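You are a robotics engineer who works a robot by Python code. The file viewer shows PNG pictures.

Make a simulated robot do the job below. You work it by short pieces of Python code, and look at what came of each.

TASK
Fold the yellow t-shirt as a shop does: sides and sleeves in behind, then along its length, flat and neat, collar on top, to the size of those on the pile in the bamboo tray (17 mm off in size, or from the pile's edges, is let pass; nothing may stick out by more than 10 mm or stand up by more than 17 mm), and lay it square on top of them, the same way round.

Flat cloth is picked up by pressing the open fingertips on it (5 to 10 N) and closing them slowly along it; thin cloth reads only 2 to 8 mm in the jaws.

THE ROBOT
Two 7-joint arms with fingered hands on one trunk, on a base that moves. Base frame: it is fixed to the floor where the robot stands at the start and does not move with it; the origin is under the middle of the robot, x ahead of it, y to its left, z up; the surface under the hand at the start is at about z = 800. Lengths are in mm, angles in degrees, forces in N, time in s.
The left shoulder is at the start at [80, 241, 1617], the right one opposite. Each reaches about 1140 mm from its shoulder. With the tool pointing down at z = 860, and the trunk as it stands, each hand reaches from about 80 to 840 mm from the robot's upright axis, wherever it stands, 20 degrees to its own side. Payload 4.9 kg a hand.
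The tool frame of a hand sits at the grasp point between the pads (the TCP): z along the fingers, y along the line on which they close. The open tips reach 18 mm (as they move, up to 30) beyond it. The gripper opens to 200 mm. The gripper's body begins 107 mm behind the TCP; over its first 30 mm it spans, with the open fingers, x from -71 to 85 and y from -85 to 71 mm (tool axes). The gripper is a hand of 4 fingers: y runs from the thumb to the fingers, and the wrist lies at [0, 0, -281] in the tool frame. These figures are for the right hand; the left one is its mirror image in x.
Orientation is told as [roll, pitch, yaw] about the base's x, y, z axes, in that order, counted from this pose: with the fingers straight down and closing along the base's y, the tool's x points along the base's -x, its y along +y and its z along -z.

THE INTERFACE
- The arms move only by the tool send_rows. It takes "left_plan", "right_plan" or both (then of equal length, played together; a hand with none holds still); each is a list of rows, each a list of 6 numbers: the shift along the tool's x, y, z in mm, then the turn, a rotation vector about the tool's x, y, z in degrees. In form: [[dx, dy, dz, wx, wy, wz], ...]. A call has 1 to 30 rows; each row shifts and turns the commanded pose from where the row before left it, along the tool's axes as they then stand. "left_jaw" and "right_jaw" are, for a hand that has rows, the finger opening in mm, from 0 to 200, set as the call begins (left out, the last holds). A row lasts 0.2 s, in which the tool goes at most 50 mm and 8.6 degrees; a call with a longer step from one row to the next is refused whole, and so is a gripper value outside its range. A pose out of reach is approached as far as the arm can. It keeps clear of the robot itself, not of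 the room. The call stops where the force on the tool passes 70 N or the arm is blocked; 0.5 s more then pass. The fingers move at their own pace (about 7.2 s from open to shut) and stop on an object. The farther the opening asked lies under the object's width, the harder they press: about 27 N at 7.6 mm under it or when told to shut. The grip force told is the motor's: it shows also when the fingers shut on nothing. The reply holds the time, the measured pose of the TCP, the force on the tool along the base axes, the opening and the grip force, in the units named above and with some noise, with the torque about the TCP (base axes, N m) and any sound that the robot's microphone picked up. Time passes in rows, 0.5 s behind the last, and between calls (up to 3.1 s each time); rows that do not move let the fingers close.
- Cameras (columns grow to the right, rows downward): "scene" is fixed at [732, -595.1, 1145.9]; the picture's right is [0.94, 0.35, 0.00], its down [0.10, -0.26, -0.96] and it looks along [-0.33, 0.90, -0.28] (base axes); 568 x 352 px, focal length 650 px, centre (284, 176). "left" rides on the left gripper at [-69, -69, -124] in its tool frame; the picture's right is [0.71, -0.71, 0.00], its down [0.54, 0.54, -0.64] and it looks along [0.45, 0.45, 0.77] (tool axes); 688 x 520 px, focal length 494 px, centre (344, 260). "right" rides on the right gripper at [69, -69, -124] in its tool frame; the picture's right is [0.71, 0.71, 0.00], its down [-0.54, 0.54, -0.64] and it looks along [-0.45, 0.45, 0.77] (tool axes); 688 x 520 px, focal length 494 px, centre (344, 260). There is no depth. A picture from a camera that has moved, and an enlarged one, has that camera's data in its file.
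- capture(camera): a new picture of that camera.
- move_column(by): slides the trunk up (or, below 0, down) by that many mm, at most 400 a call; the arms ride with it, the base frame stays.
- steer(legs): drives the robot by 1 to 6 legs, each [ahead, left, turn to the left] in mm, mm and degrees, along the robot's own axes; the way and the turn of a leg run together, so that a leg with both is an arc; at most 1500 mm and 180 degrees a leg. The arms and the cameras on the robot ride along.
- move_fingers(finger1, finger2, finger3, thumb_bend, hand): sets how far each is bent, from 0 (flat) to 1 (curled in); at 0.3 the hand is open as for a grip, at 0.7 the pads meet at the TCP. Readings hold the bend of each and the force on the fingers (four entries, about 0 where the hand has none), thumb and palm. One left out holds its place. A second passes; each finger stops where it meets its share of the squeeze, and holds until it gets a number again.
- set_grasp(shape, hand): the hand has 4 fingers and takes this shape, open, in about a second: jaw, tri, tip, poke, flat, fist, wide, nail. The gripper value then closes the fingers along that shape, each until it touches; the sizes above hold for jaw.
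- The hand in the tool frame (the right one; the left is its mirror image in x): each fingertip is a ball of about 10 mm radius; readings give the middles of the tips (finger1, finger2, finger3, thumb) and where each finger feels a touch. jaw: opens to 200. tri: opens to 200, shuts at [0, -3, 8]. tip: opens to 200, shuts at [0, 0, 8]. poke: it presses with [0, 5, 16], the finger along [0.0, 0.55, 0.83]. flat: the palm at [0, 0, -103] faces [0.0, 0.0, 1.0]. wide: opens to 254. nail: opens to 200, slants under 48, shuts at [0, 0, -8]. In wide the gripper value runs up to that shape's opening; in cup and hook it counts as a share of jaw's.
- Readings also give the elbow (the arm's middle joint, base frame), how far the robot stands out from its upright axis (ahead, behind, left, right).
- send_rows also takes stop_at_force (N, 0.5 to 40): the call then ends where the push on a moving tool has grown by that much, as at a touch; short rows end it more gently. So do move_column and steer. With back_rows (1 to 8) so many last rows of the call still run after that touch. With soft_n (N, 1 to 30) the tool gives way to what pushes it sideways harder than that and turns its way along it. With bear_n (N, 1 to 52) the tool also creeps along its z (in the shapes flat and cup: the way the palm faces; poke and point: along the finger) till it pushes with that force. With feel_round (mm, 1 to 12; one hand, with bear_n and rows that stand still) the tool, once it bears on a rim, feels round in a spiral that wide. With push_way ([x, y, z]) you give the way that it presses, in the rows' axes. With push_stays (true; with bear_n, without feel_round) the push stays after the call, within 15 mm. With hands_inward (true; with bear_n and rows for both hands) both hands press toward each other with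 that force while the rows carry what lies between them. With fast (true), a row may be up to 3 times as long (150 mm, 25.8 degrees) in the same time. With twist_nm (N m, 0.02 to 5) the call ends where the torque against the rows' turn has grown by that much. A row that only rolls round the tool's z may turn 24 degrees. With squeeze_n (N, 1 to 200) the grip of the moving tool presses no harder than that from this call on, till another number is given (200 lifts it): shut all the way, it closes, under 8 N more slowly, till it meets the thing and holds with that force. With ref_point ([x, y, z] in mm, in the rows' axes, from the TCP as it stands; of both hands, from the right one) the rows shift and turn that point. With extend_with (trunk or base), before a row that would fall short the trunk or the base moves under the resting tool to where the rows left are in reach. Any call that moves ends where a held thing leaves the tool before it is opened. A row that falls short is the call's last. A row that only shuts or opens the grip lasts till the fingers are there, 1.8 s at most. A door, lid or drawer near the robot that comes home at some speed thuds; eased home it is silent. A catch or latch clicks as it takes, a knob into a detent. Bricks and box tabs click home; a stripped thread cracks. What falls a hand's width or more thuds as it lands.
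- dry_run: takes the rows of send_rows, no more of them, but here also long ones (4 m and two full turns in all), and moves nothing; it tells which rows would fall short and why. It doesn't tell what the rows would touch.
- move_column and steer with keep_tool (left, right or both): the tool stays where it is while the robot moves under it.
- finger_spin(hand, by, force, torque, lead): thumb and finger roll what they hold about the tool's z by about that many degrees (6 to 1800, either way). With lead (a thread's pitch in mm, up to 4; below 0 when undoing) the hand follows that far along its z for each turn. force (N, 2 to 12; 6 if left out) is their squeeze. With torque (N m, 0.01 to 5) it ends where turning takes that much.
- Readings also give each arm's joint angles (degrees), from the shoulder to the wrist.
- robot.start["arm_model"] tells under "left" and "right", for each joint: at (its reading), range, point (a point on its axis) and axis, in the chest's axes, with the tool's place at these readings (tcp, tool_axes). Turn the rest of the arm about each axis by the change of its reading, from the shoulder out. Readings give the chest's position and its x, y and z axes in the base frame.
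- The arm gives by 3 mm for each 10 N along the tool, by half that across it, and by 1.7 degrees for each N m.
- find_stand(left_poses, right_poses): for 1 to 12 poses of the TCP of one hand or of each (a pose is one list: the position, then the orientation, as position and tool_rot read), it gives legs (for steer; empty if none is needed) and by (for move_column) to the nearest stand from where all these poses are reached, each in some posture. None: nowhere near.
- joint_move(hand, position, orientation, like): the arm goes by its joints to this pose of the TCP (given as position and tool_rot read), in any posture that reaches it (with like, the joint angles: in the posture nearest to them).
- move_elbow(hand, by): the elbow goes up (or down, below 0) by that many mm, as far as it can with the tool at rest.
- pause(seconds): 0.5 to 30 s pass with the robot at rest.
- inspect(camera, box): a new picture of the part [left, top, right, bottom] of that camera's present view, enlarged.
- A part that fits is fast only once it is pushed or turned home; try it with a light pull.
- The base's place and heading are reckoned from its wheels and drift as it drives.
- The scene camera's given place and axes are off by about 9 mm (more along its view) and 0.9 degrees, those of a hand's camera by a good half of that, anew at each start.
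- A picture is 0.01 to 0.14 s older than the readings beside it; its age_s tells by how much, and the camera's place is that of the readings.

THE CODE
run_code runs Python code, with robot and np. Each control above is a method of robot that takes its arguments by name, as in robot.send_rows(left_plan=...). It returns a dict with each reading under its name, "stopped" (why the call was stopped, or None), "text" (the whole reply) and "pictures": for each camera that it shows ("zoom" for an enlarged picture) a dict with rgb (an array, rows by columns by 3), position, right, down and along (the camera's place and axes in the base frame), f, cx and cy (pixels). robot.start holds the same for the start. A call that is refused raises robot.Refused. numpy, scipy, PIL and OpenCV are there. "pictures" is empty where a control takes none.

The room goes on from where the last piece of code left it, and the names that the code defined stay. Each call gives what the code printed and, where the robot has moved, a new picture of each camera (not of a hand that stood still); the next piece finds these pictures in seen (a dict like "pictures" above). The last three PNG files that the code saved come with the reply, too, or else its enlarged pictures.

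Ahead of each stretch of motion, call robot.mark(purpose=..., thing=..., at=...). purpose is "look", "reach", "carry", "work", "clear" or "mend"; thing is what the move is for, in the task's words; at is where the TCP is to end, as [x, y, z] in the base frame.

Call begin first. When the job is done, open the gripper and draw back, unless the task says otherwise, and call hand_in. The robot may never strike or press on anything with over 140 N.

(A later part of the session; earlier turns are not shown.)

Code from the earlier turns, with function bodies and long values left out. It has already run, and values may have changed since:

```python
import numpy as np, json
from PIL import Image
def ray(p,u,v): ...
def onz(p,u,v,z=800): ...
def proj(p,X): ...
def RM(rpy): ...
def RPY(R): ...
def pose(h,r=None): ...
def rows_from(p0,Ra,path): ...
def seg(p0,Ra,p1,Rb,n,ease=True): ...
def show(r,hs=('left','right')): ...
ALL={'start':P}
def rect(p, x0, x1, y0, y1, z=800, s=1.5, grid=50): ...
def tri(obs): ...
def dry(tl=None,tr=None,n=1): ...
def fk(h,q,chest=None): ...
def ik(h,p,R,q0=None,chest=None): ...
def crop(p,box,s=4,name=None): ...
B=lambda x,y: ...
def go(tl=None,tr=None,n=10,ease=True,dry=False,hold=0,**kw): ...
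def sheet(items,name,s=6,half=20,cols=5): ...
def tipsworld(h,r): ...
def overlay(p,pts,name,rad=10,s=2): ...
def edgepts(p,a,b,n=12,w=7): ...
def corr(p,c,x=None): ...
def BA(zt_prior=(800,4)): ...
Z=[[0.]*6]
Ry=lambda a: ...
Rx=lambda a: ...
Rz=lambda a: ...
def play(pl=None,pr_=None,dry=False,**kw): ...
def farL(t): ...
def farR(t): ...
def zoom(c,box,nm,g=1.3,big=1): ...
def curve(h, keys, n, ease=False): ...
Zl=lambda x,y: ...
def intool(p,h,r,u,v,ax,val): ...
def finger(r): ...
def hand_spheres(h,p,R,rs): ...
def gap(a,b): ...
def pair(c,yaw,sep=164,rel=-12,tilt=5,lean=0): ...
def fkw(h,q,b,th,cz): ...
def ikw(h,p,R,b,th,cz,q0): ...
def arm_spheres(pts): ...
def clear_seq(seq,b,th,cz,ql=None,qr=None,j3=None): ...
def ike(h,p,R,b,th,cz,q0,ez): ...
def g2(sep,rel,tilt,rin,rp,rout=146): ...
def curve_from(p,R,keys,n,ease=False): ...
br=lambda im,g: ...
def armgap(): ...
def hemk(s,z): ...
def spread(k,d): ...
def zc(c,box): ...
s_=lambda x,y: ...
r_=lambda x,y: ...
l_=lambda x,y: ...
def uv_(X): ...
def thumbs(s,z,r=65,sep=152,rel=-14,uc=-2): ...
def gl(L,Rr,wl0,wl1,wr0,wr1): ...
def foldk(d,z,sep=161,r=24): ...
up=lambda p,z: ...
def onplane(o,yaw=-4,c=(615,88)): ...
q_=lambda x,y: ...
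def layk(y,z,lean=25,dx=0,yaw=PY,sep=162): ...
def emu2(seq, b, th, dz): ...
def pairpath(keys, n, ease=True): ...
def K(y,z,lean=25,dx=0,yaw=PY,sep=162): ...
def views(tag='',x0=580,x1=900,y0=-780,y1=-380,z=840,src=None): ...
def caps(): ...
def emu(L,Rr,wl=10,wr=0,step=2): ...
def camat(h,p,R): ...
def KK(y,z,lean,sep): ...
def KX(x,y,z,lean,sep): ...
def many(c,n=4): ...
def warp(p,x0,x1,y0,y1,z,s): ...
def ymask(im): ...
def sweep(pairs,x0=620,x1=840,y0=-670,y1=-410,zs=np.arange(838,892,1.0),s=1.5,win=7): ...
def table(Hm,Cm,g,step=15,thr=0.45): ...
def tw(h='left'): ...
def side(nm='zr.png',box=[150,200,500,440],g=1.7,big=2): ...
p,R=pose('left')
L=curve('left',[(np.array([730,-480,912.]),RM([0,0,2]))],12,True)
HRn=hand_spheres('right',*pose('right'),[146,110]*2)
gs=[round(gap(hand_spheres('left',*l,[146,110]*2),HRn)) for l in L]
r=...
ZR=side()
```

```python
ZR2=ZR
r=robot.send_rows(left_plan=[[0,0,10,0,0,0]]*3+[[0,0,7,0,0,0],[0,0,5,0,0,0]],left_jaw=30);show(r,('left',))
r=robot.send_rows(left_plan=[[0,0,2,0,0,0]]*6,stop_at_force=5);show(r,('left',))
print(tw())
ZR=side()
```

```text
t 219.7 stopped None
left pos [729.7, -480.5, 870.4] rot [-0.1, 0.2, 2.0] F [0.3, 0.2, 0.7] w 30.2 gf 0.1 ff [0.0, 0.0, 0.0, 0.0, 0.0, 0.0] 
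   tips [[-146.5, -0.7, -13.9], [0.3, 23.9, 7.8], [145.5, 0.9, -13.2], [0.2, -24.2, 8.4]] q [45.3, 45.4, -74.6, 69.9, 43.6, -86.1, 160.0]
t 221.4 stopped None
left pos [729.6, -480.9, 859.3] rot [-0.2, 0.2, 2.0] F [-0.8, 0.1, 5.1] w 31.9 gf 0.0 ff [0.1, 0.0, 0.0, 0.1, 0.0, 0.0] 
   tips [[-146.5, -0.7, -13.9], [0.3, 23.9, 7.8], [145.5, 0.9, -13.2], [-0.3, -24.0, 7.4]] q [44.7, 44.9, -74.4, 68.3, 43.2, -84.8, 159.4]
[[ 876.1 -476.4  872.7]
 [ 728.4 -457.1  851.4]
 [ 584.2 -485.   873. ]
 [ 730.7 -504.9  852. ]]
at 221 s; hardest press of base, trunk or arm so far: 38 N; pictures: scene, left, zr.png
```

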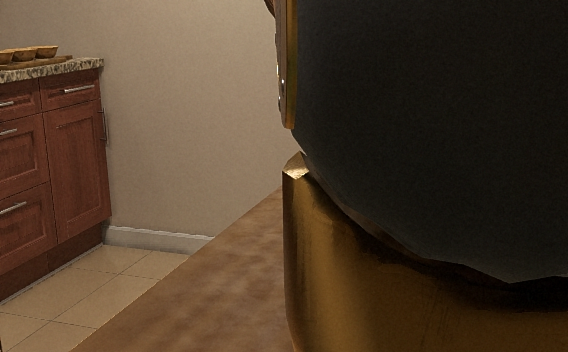

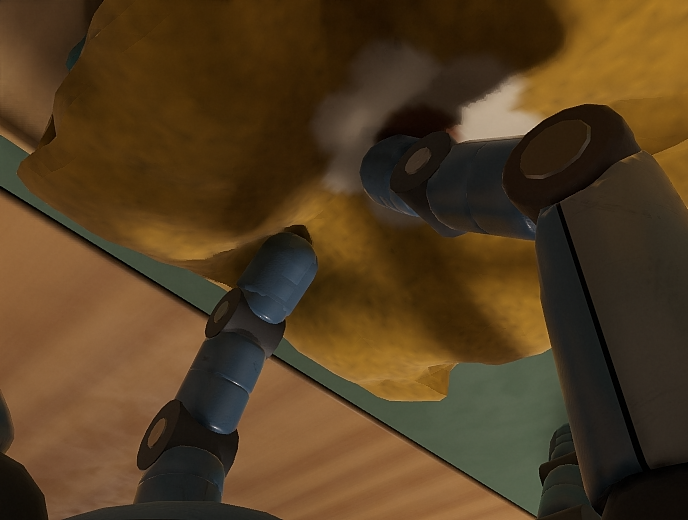

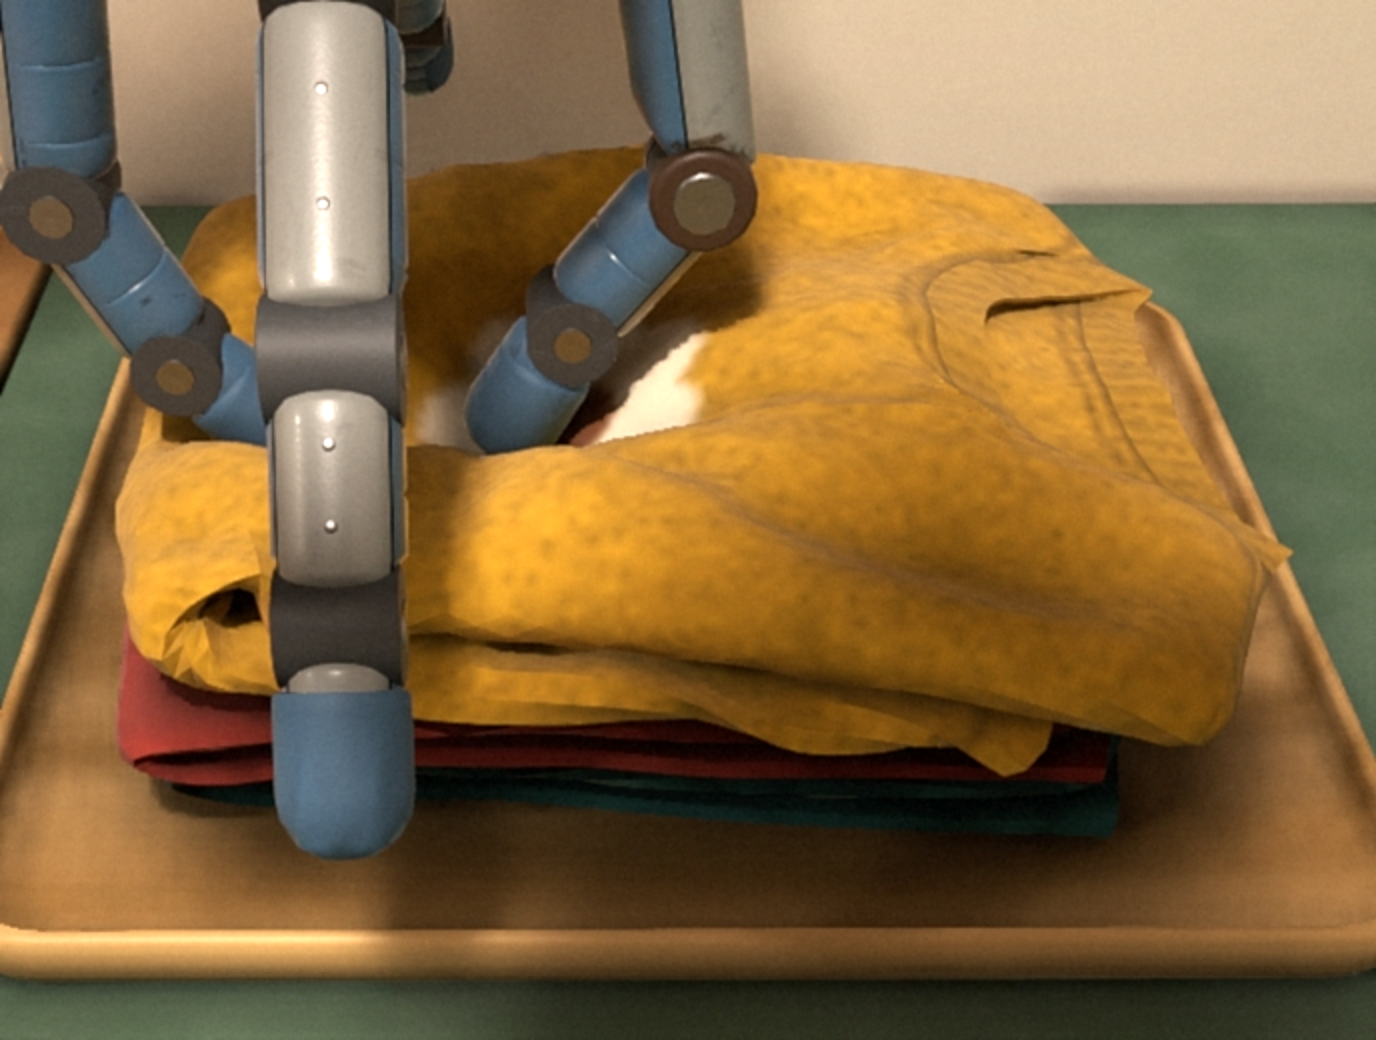

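```python
r=robot.send_rows(left_plan=Z*10,left_jaw=0,squeeze_n=7,bear_n=5);show(r,('left',))
print(tw())
ZR=side()
```

```text
t 227.2 stopped None
left pos [730.1, -480.9, 849.4] rot [-0.2, 0.2, 2.1] F [-0.8, -0.6, 4.8] w 0.0 gf 6.6 ff [0.0, 0.0, 0.1, 0.0, 0.0, 0.1] 
   tips [[-115.0, 0.2, 6.0], [2.0, 4.7, 10.5], [114.3, -0.1, 5.6], [0.0, -8.5, 10.6]] q [44.1, 44.6, -74.1, 66.8, 42.8, -83.7, 158.8]
[[ 845.  -476.5  843. ]
 [ 727.9 -476.3  838.9]
 [ 615.9 -485.2  844.2]
 [ 730.4 -489.4  838.8]]
at 228 s; hardest press of base, trunk or arm so far: 38 N; pictures: scene, left, zr.png
```

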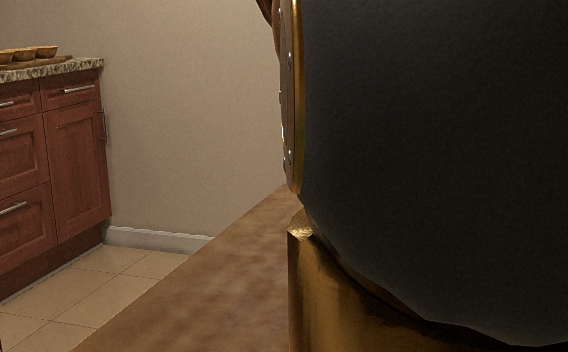

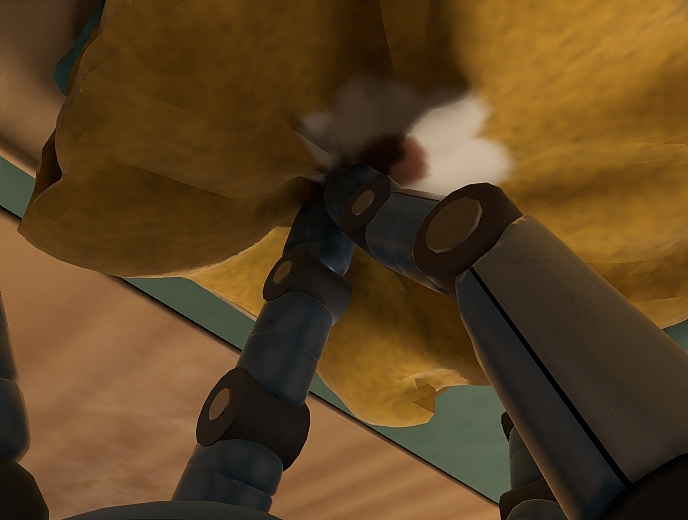

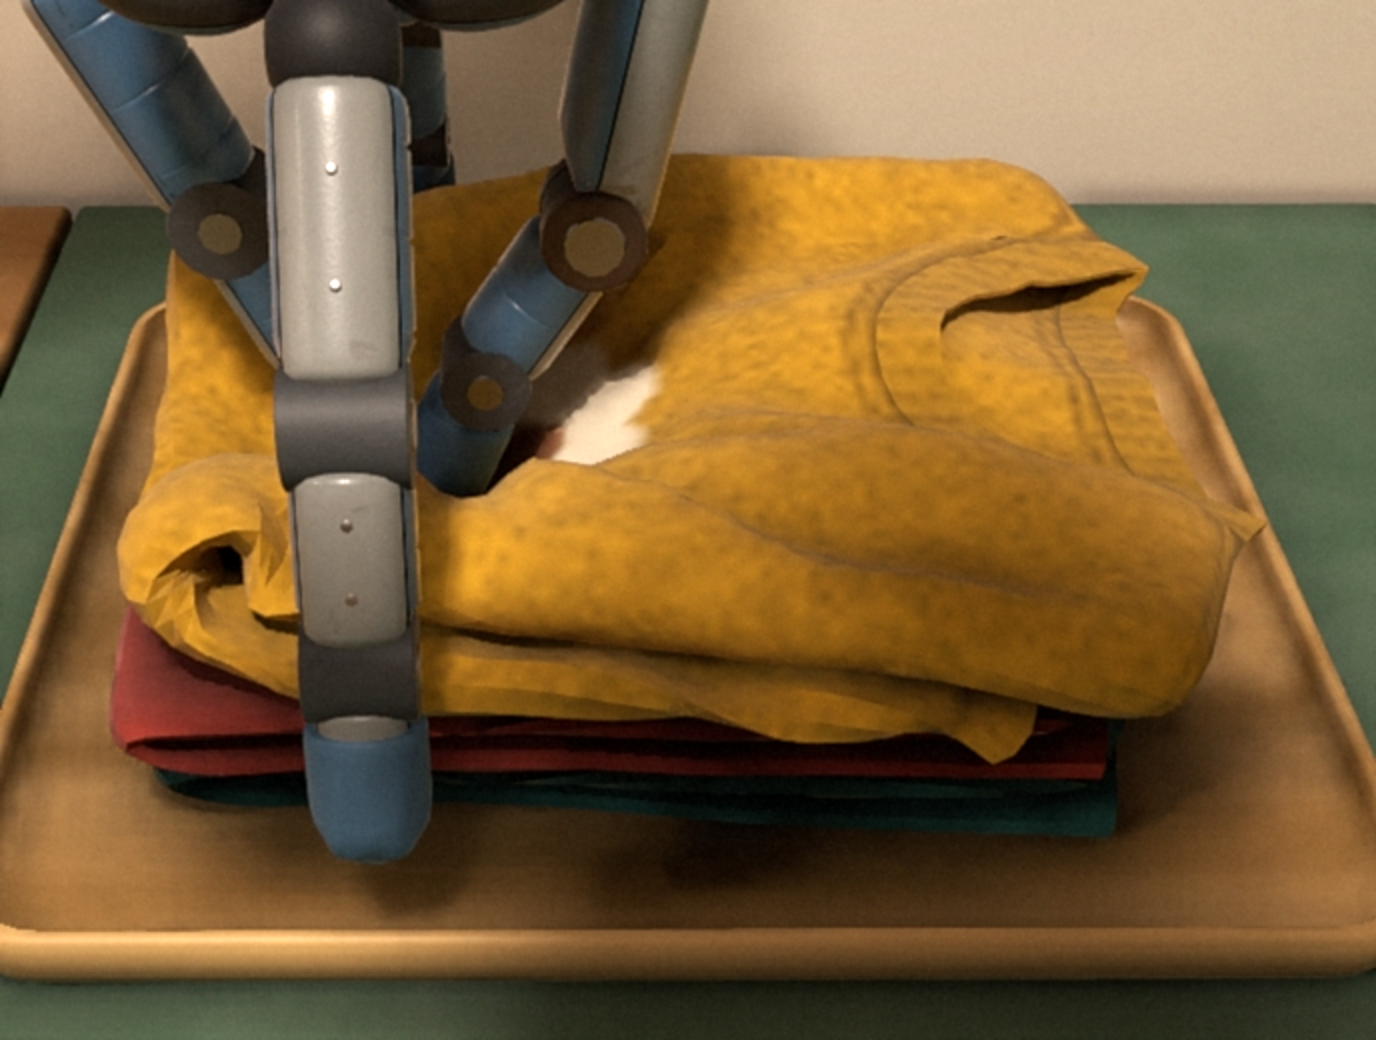

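```python
p,R=pose('left')
L=curve('left',[(p+[0,3,42],R)],7,False)
r=play(L,None,squeeze_n=12)
print(tw())
ZR=side()
```

```text
t 229.4 stopped None
left pos [729.5, -477.4, 890.5] rot [-0.1, 0.2, 2.0] F [-0.4, -0.1, 0.4] w 0.0 gf 2.9 ff [0.0, 0.0, 0.1, 0.0, 0.1, 0.0] 
   tips [[-140.7, 0.4, -8.8], [1.3, 10.4, 9.2], [140.5, 0.7, -7.7], [0.5, -5.4, 8.0]] q [46.3, 45.0, -73.0, 73.0, 42.6, -89.2, 160.0]
right pos [469.8, -525.0, 974.7] rot [5.8, -5.5, -45.3] F [0.3, 2.1, -0.1] w 199.5 gf 0.0 ff [0.1, 0.1, 0.0, 0.0, 0.1, 0.0] 
   tips [[146.8, 0.1, -13.3], [-0.4, 110.3, 8.1], [-146.0, 0.8, -13.5], [-0.1, -109.8, 8.5]] q [18.4, 54.1, -90.1, 95.8, 50.4, -86.1, -16.7]
[[ 870.1 -472.1  898.8]
 [ 727.8 -467.1  881.3]
 [ 589.1 -481.6  898.7]
 [ 729.2 -482.8  882.5]]
at 230 s; hardest press of base, trunk or arm so far: 38 N; pictures: scene, left, zr.png
```

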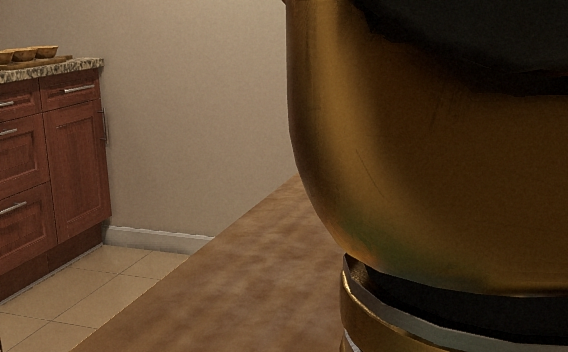

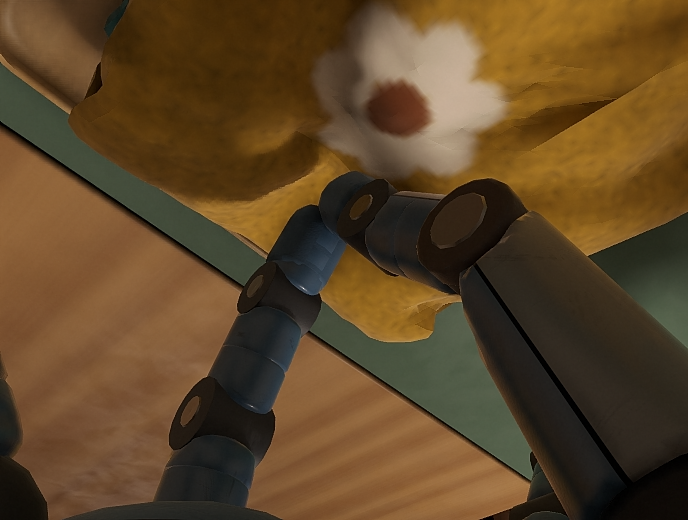

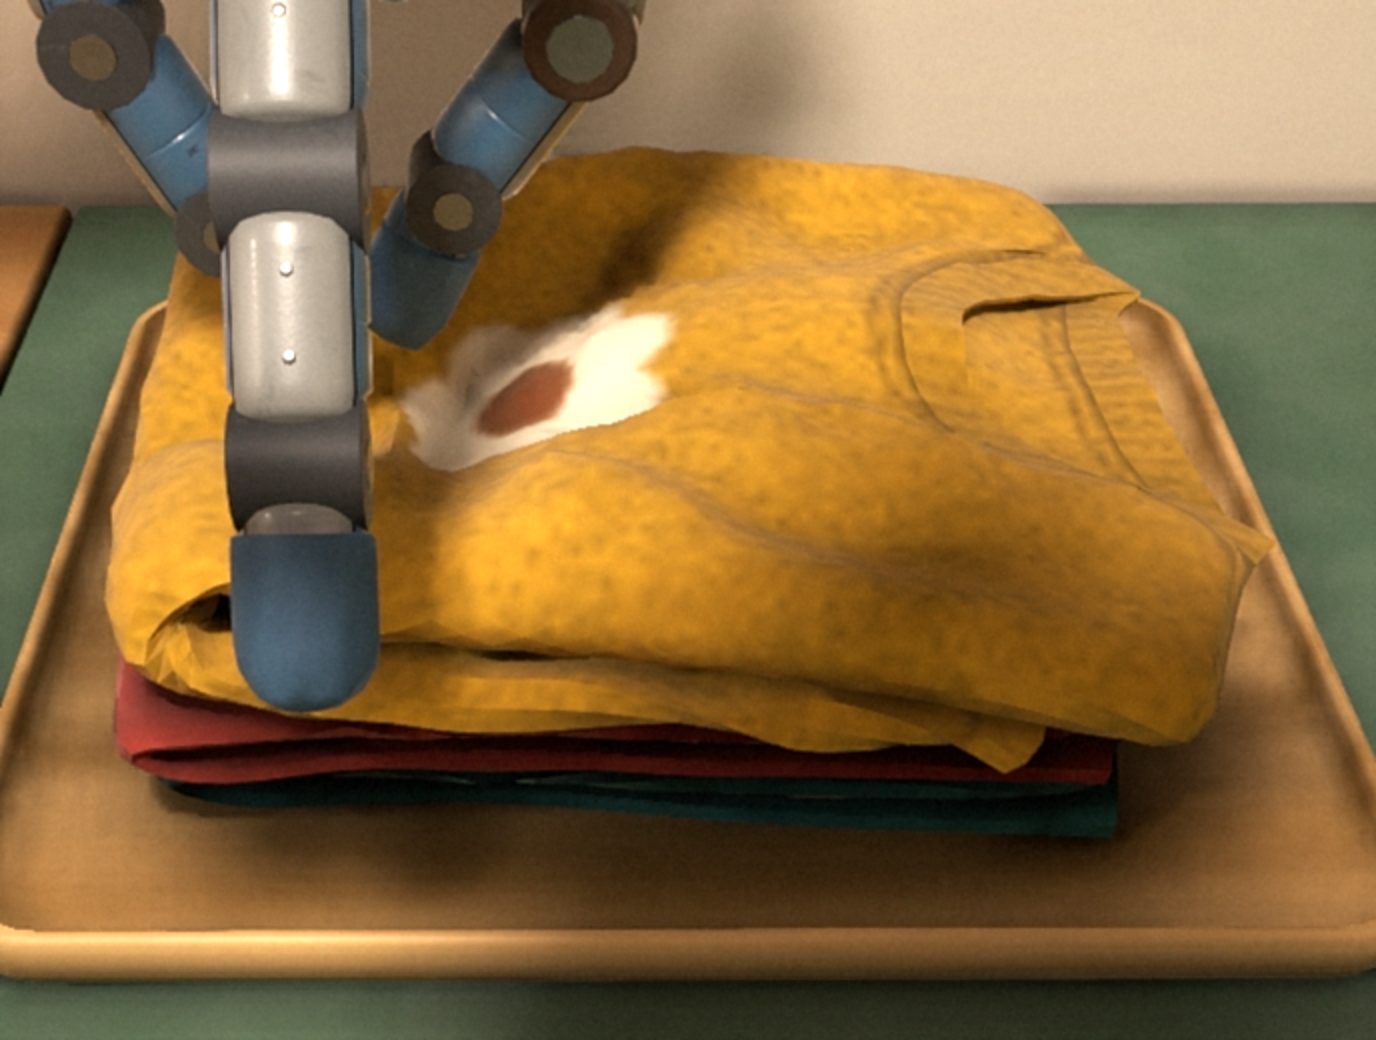

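```python
ZR3=ZR
robot.mark(purpose='look',thing='folded yellow t-shirt on the pile',at=[695,-560,1025])
TLa=(np.array([765,-555,1030.]),Rx(-24)@RM([0,0,-36]))
TLb=(np.array([695,-560,1025.]),Rx(-22)@RM([0,0,-43]))
L=curve('left',[(np.array([745,-505,975.]),Rx(-10)@RM([0,0,-15])),TLa],14,True)
HRn=hand_spheres('right',*pose('right'),[146,110]*2)
gs=[round(gap(hand_spheres('left',*l,[146,60]*2),HRn)) for l in L];print(gs,[round(float((lambda H:(H[:,0]+H[:,3]).max())(hand_spheres('left',*l,[146,60]*2)))) for l in L])
L2=curve_from(*TLa,[TLb],7,True);g2=[round(gap(hand_spheres('left',*l,[110]*4),HRn)) for l in L2];print(g2)
if min(gs+g2)>15:
    r=play(L,None,left_jaw=200,squeeze_n=20)
    r=robot.set_grasp(shape='jaw',hand='left');show(r,('left',))
    Wa=many('left')
    r=play(curve('left',[TLb],7,True),None)
    Wb=many('left');WR=many('right')
    Hm,Cm,g=sweep([(Wa,Wb)],win=5);table(Hm,Cm,g,thr=0.4)
    a=rect(dict(Wa,rgb=Wa['rgb'].astype('u1')),600,870,-700,-390,z=858,s=2.4,grid=25);b=rect(dict(Wb,rgb=Wb['rgb'].astype('u1')),600,870,-700,-390,z=858,s=2.4,grid=25)
    im=Image.new('RGB',(a.width*2,a.height));im.paste(br(a,1.5),(0,0));im.paste(br(b,1.5),(a.width,0));im.save('top.png')
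    ZR=side()
```

```text
[54, 49, 44, 38, 34, 34, 37, 43, 50, 57, 64, 70, 76, 81] [888, 889, 891, 893, 894, 896, 897, 897, 897, 897, 897, 896, 895, 894]
[108, 99, 89, 76, 64, 54, 47]
t 233.3 stopped None
left pos [765.6, -555.1, 1030.2] rot [-19.6, -13.8, -33.5] F [-1.3, -2.2, -0.7] w 199.9 gf 0.0 ff [0.0, 0.1, 0.0, 0.0, 0.0, 0.1] 
   tips [[-146.2, -0.2, -12.7], [0.4, 110.0, 8.0], [144.7, 0.4, -13.3], [-0.9, -110.1, 7.5]] q [51.6, 50.3, -69.9, 82.9, 55.9, -78.2, 121.8]
right pos [469.9, -525.1, 974.6] rot [5.8, -5.5, -45.3] F [0.2, 1.8, 0.3] w 199.5 gf 0.0 ff [0.1, 0.0, 0.0, 0.0, 0.1, 0.1] 
   tips [[146.8, 0.1, -13.3], [-0.4, 110.3, 8.1], [-146.0, 0.8, -13.5], [-0.1, -109.8, 8.5]] q [18.4, 54.1, -90.1, 95.8, 50.4, -86.1, -16.7]
t 234.2 stopped None
left pos [765.4, -555.0, 1030.1] rot [-19.6, -13.8, -33.5] F [-1.5, -2.2, -0.7] w 199.9 gf 0.1 ff [0.0, 0.0, 0.0, 0.1, 0.1, 0.0] 
   tips [[-110.6, 0.1, 8.2], [0.4, 110.0, 8.0], [112.1, -0.3, 7.8], [-0.9, -110.1, 7.5]] q [51.6, 50.3, -69.9, 82.9, 55.9, -78.2, 121.9]
t 236.1 stopped None
left pos [694.9, -560.6, 1024.6] rot [-16.5, -14.8, -40.4] F [0.1, -2.7, -0.2] w 199.7 gf 0.1 ff [0.1, 0.0, 0.0, 0.0, 0.1, 0.1] 
   tips [[-110.5, -0.3, 7.4], [0.4, 110.0, 8.0], [110.2, 0.1, 8.3], [-0.9, -110.1, 7.5]] q [53.3, 48.3, -75.5, 92.2, 52.4, -80.6, 124.2]
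right pos [469.9, -525.1, 974.6] rot [5.8, -5.5, -45.3] F [0.4, 2.0, 0.6] w 199.5 gf 0.1 ff [0.0, 0.0, 0.0, 0.1, 0.1, 0.0] 
   tips [[146.8, 0.1, -13.3], [-0.4, 110.3, 8.1], [-146.0, 0.8, -13.5], [-0.1, -109.8, 8.5]] q [18.4, 54.1, -90.1, 95.8, 50.4, -86.1, -16.8]
     -425 -440 -455 -470 -485 -500 -515 -530 -545 -560 -575 -590 -605 -620 -635 -650 -665
 830    .    .    .    .    .    .    .    .    .  843  857  859  860  861  859    .    .
 815    .    .    .    .  852  869  870  874  873  869  868  865  862  859  855  843    .
 800    .  867  870  870  870  870  867  865  870  867  861  858  859  857  853  848    .
 785    .  864  868  869  869  865  858  859  867  866  861  859  861  858  851  845    .
 770    .  859  862  864  864  857  854  859  865  865  865  865  862  857  847  847    .
 755    .  856  859  858  855    .    .  860  866  868  869  867  865  852  848  848    .
 740  840  849  847  848  844    .    .  861    .  867  868  866  865  851  847  848    .
 725    .  844  843  843  849    .    .  857  864  865  864  861  857  851  847  847    .
 710    .  852  853  851  854  882  857  862  865  868  867  864  858  854  852  846    .
 695    .  863  864  861  862  858  864  867  871  873  872  870  867  859    .  852    .
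 680    .  865  868  870  869  865  870  872  870  870  869  868  866  863  859  854    .
 665    .  865  868  869  869  870  873  874  873  866  864  863  863  860  858  854    .
 650    .    .  864  852    .  867  869  870  871  870  868  865  863  859  858    .    .
 635    .    .    .    .    .    .    .    .    .    .    .  861  861  859  856    .    .
at 236 s; hardest press of base, trunk or arm so far: 38 N; pictures: scene, left, top.png, zr.png
```

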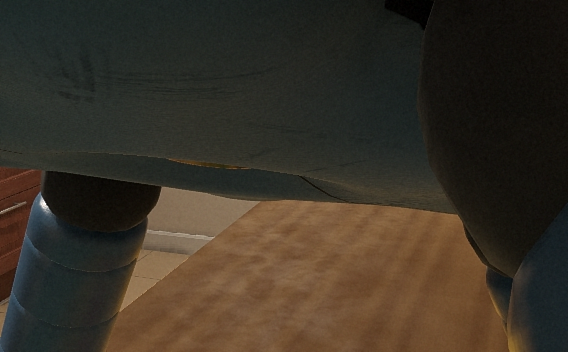

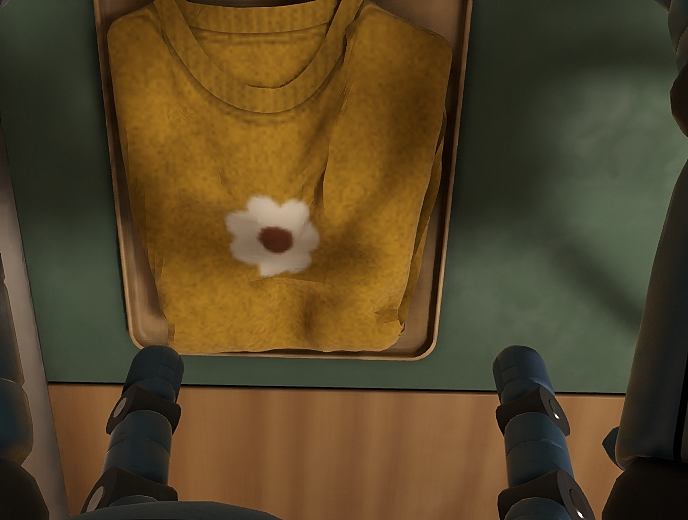

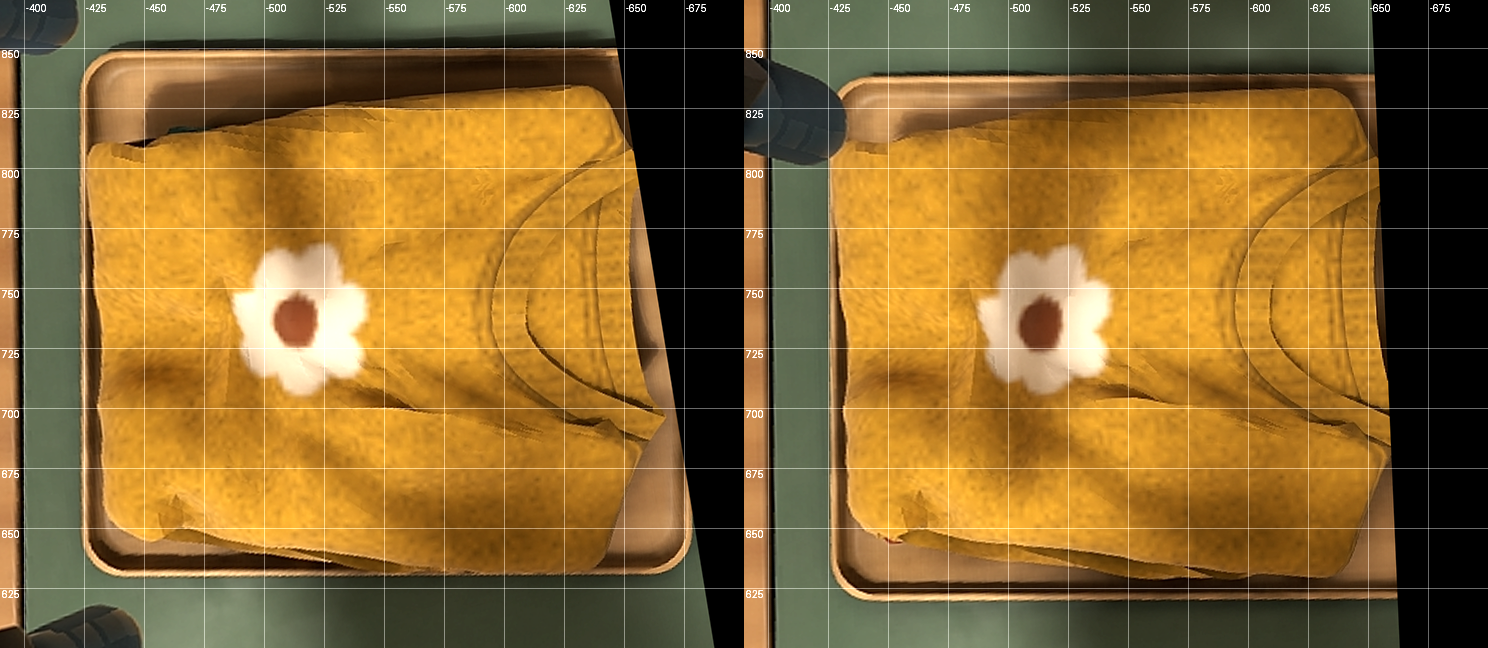

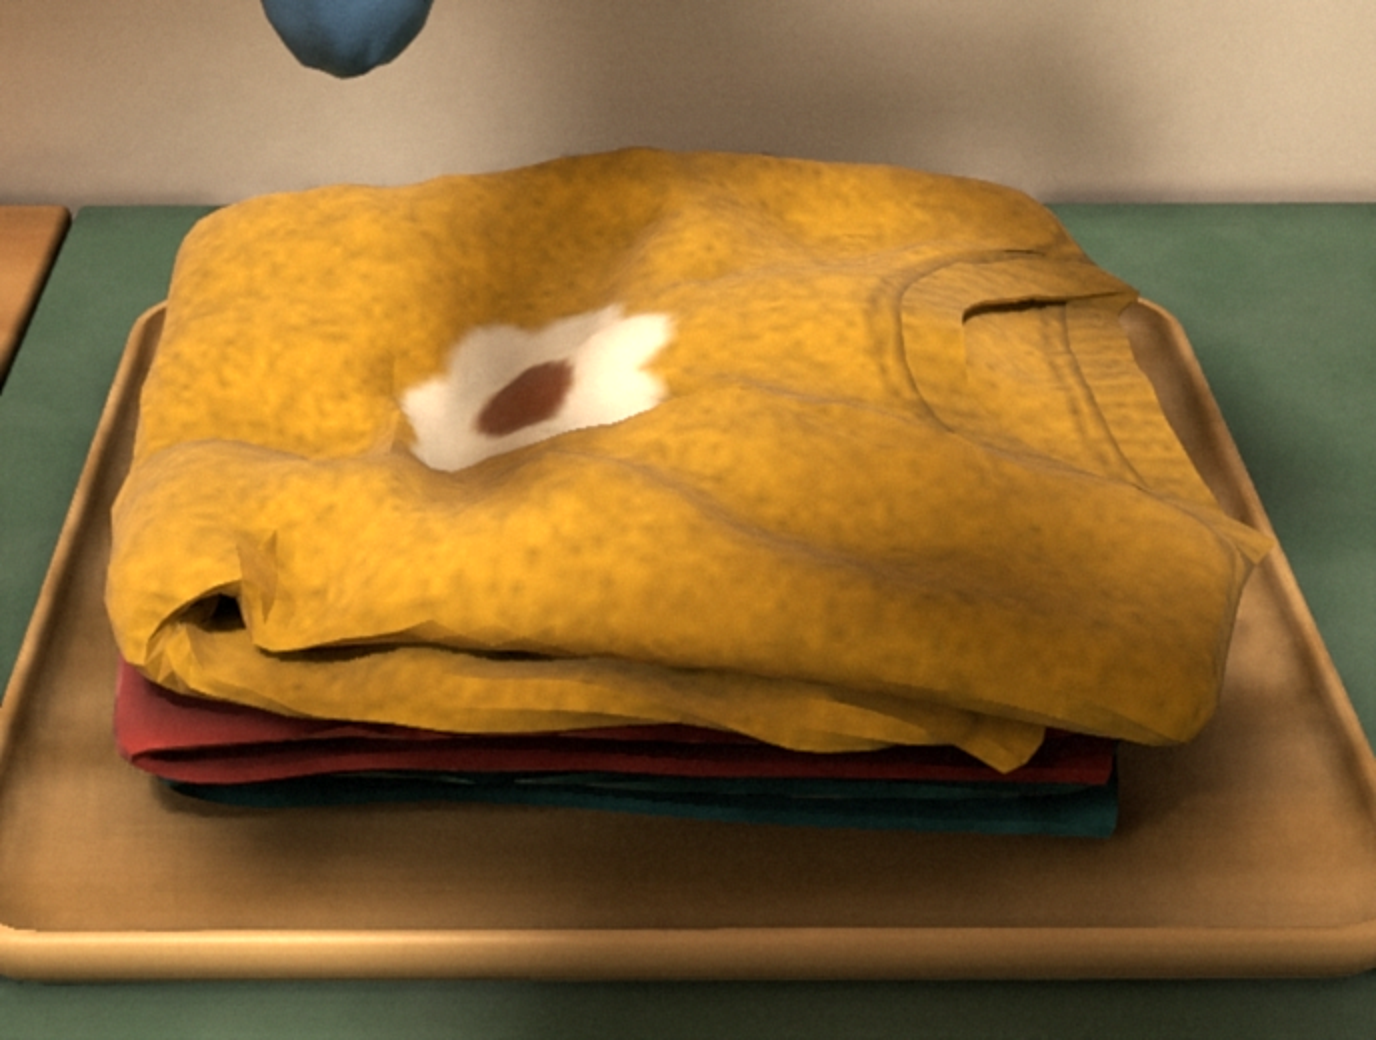

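```python
ALL['wa']=Wa;ALL['wb']=Wb;ZR4=ZR
robot.mark(purpose='work',thing='folded yellow t-shirt: draw its shoulders in to the pile\'s size',at=[732,-530,861])
RP=Rx(1.0)@RM([0,0,-44])
L=curve('left',[(np.array([724,-536,945.]),Rx(-4)@RM([0,0,-44])),(np.array([732,-531,876.]),RP)],13,True)
r=play(L,None,left_jaw=170)
r=robot.send_rows(left_plan=[[0,0,2.5,0,0,0]]*7,stop_at_force=8);show(r,('left',))
print(tw(),r['left_bend'])
ZR=side()
```

```text
t 239.1 stopped None
left pos [731.9, -531.4, 876.4] rot [0.8, 0.6, -44.2] F [-0.3, -2.0, 0.6] w 165.9 gf 0.1 ff [0.1, 0.0, 0.0, 0.0, 0.0, 0.1] 
   tips [[-94.9, -0.1, 8.3], [-0.2, 94.6, 8.6], [95.2, 0.3, 8.2], [0.4, -95.4, 7.4]] q [37.0, 52.6, -78.9, 61.0, 51.6, -81.4, 117.4]
right pos [469.8, -525.1, 974.6] rot [5.8, -5.5, -45.3] F [0.0, 1.8, 0.0] w 199.5 gf 0.1 ff [0.0, 0.1, 0.0, 0.1, 0.0, 0.0] 
   tips [[146.8, 0.1, -13.3], [-0.4, 110.3, 8.1], [-146.0, 0.8, -13.5], [-0.1, -109.8, 8.5]] q [18.3, 54.1, -90.1, 95.8, 50.4, -86.1, -16.7]
t 241.1 stopped None
left pos [732.4, -531.3, 859.8] rot [0.8, 0.5, -44.2] F [-0.5, -1.1, 4.4] w 168.8 gf 0.1 ff [0.0, 0.1, 0.1, 0.0, 0.0, 0.0] 
   tips [[-94.9, -0.1, 8.3], [-0.4, 95.4, 7.6], [95.2, 0.3, 8.2], [0.4, -95.4, 7.4]] q [36.0, 51.9, -78.6, 58.5, 51.1, -79.6, 116.3]
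[[ 800.4 -597.4  850.7]
 [ 799.2 -463.1  853.5]
 [ 664.4 -464.6  852.4]
 [ 665.6 -599.3  851.1]] [0.36, 0.36, 0.36, 0.36]
at 241 s; hardest press of base, trunk or arm so far: 38 N; pictures: scene, left, zr.png
```

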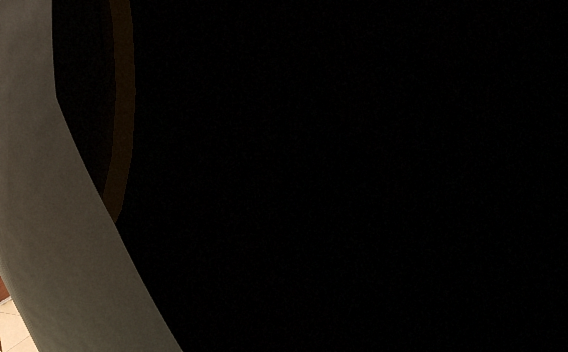

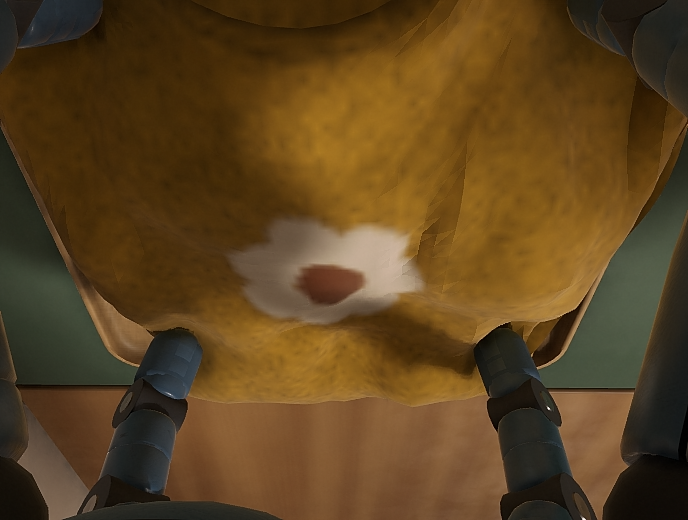

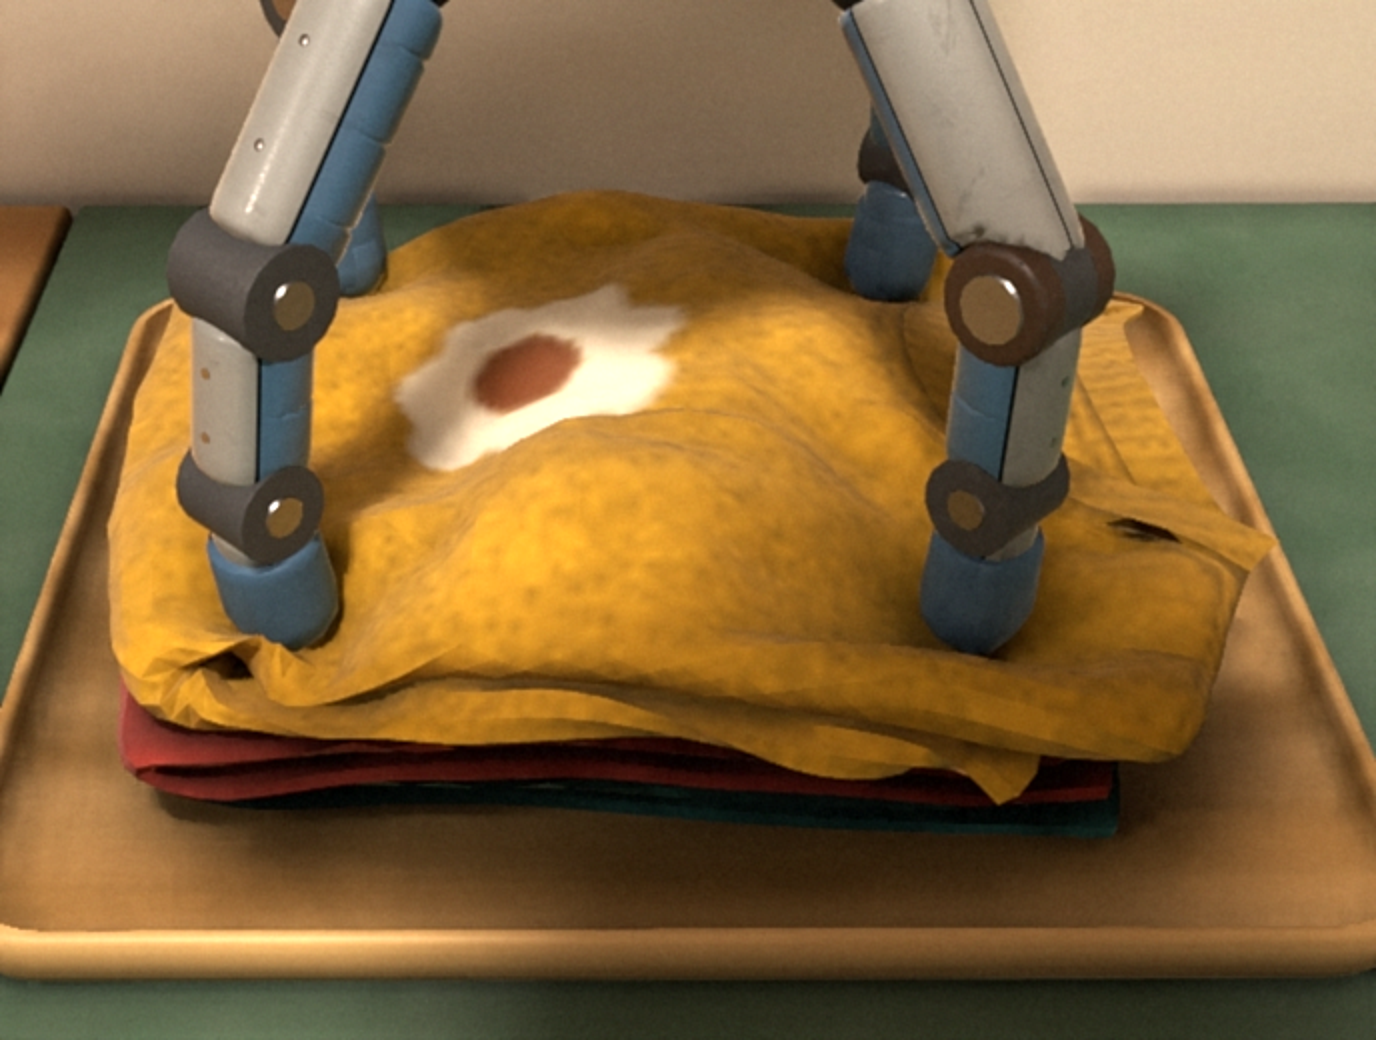

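```python
r=robot.send_rows(left_plan=[[0,0,2,0,0,0]]*3,stop_at_force=5);show(r,('left',))
r=robot.move_fingers(finger1=0.42,thumb_bend=0.425,hand='left');show(r,('left',))
print(tw(),r['left_bend'])
ZR=side()
```

```text
t 243.2 stopped None
left pos [732.2, -531.2, 854.5] rot [0.8, 0.5, -44.2] F [0.1, 0.0, 6.0] w 169.3 gf 0.1 ff [0.0, 0.0, 0.0, 0.0, 0.1, 0.1] 
   tips [[-94.9, -0.1, 8.3], [-0.2, 93.5, 7.1], [95.2, 0.3, 8.2], [0.4, -95.4, 7.4]] q [35.6, 51.6, -78.4, 57.5, 51.0, -79.0, 116.0]
t 244.4 stopped None
left pos [732.1, -531.8, 854.3] rot [0.7, 0.5, -44.2] F [-0.1, -1.2, 5.5] w 100.0 gf 0.0 ff [0.1, 0.2, 0.0, 0.0, 0.0, 0.0] 
   tips [[-82.9, 0.1, 7.0], [-0.2, 93.5, 7.1], [95.2, 0.3, 8.2], [0.3, -79.1, 8.2]] q [35.6, 51.6, -78.4, 57.6, 51.0, -79.0, 115.9]
[[ 791.6 -589.4  846.6]
 [ 797.4 -464.8  848.3]
 [ 664.1 -465.1  846.9]
 [ 676.8 -588.2  845.1]] [0.41, 0.36, 0.36, 0.4]
at 244 s; hardest press of base, trunk or arm so far: 38 N; pictures: scene, left, zr.png
```

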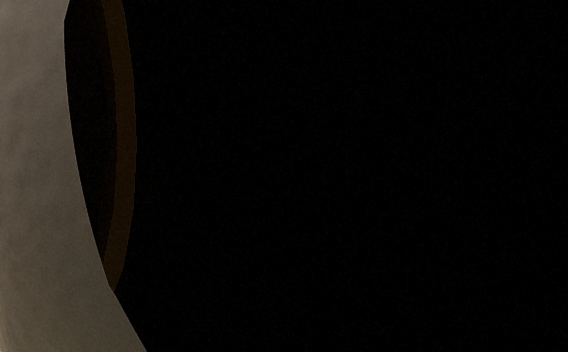

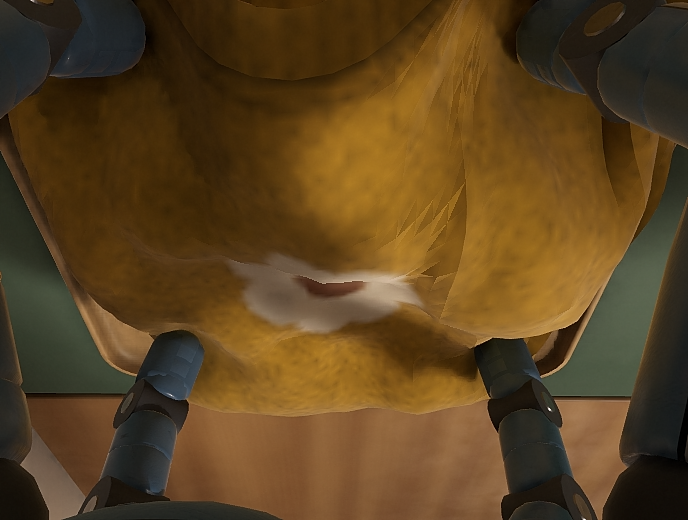

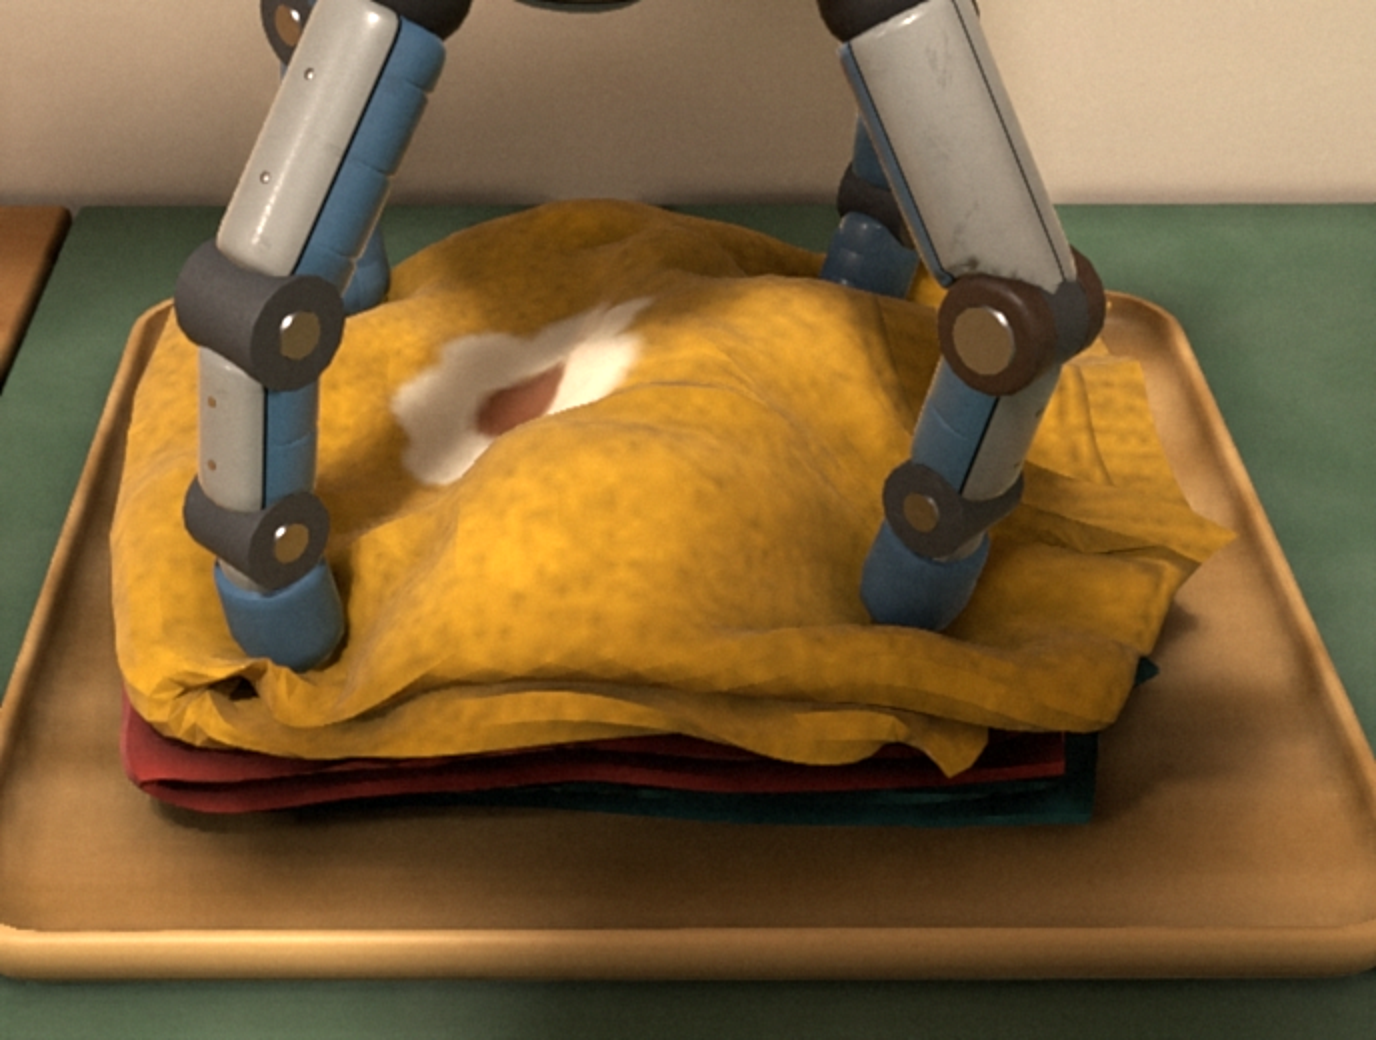

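```python
p,R=pose('left')
L=curve('left',[(p+[0,0,62],R)],7,True)
r=play(L,None)
ZR=side()
```

```text
t 245.6 stopped stopped in row 5 (left hand): the held thing left the tool; the commanded pose is now the measured one
left pos [732.2, -530.3, 894.8] rot [0.8, 0.5, -44.2] F [-0.6, 0.6, 0.2] w 97.6 gf 0.0 ff [0.0, 0.0, 0.1, 0.1, 0.1, 0.0] 
   tips [[-80.8, -0.5, 7.9], [1.3, 93.3, 8.2], [95.2, 0.3, 8.2], [-0.5, -79.5, 8.2]] q [38.3, 53.3, -79.0, 63.9, 51.9, -83.4, 118.4]
right pos [469.8, -525.0, 974.8] rot [5.8, -5.5, -45.3] F [0.2, 1.8, -0.1] w 199.5 gf 0.0 ff [0.0, 0.0, 0.0, 0.0, 0.1, 0.0] 
   tips [[146.8, 0.1, -13.3], [-0.4, 110.3, 8.1], [-146.0, 0.8, -13.5], [-0.1, -109.8, 8.5]] q [18.4, 54.2, -90.1, 95.9, 50.4, -86.1, -16.7]
at 246 s; hardest press of base, trunk or arm so far: 38 N; pictures: scene, left, zr.png
```

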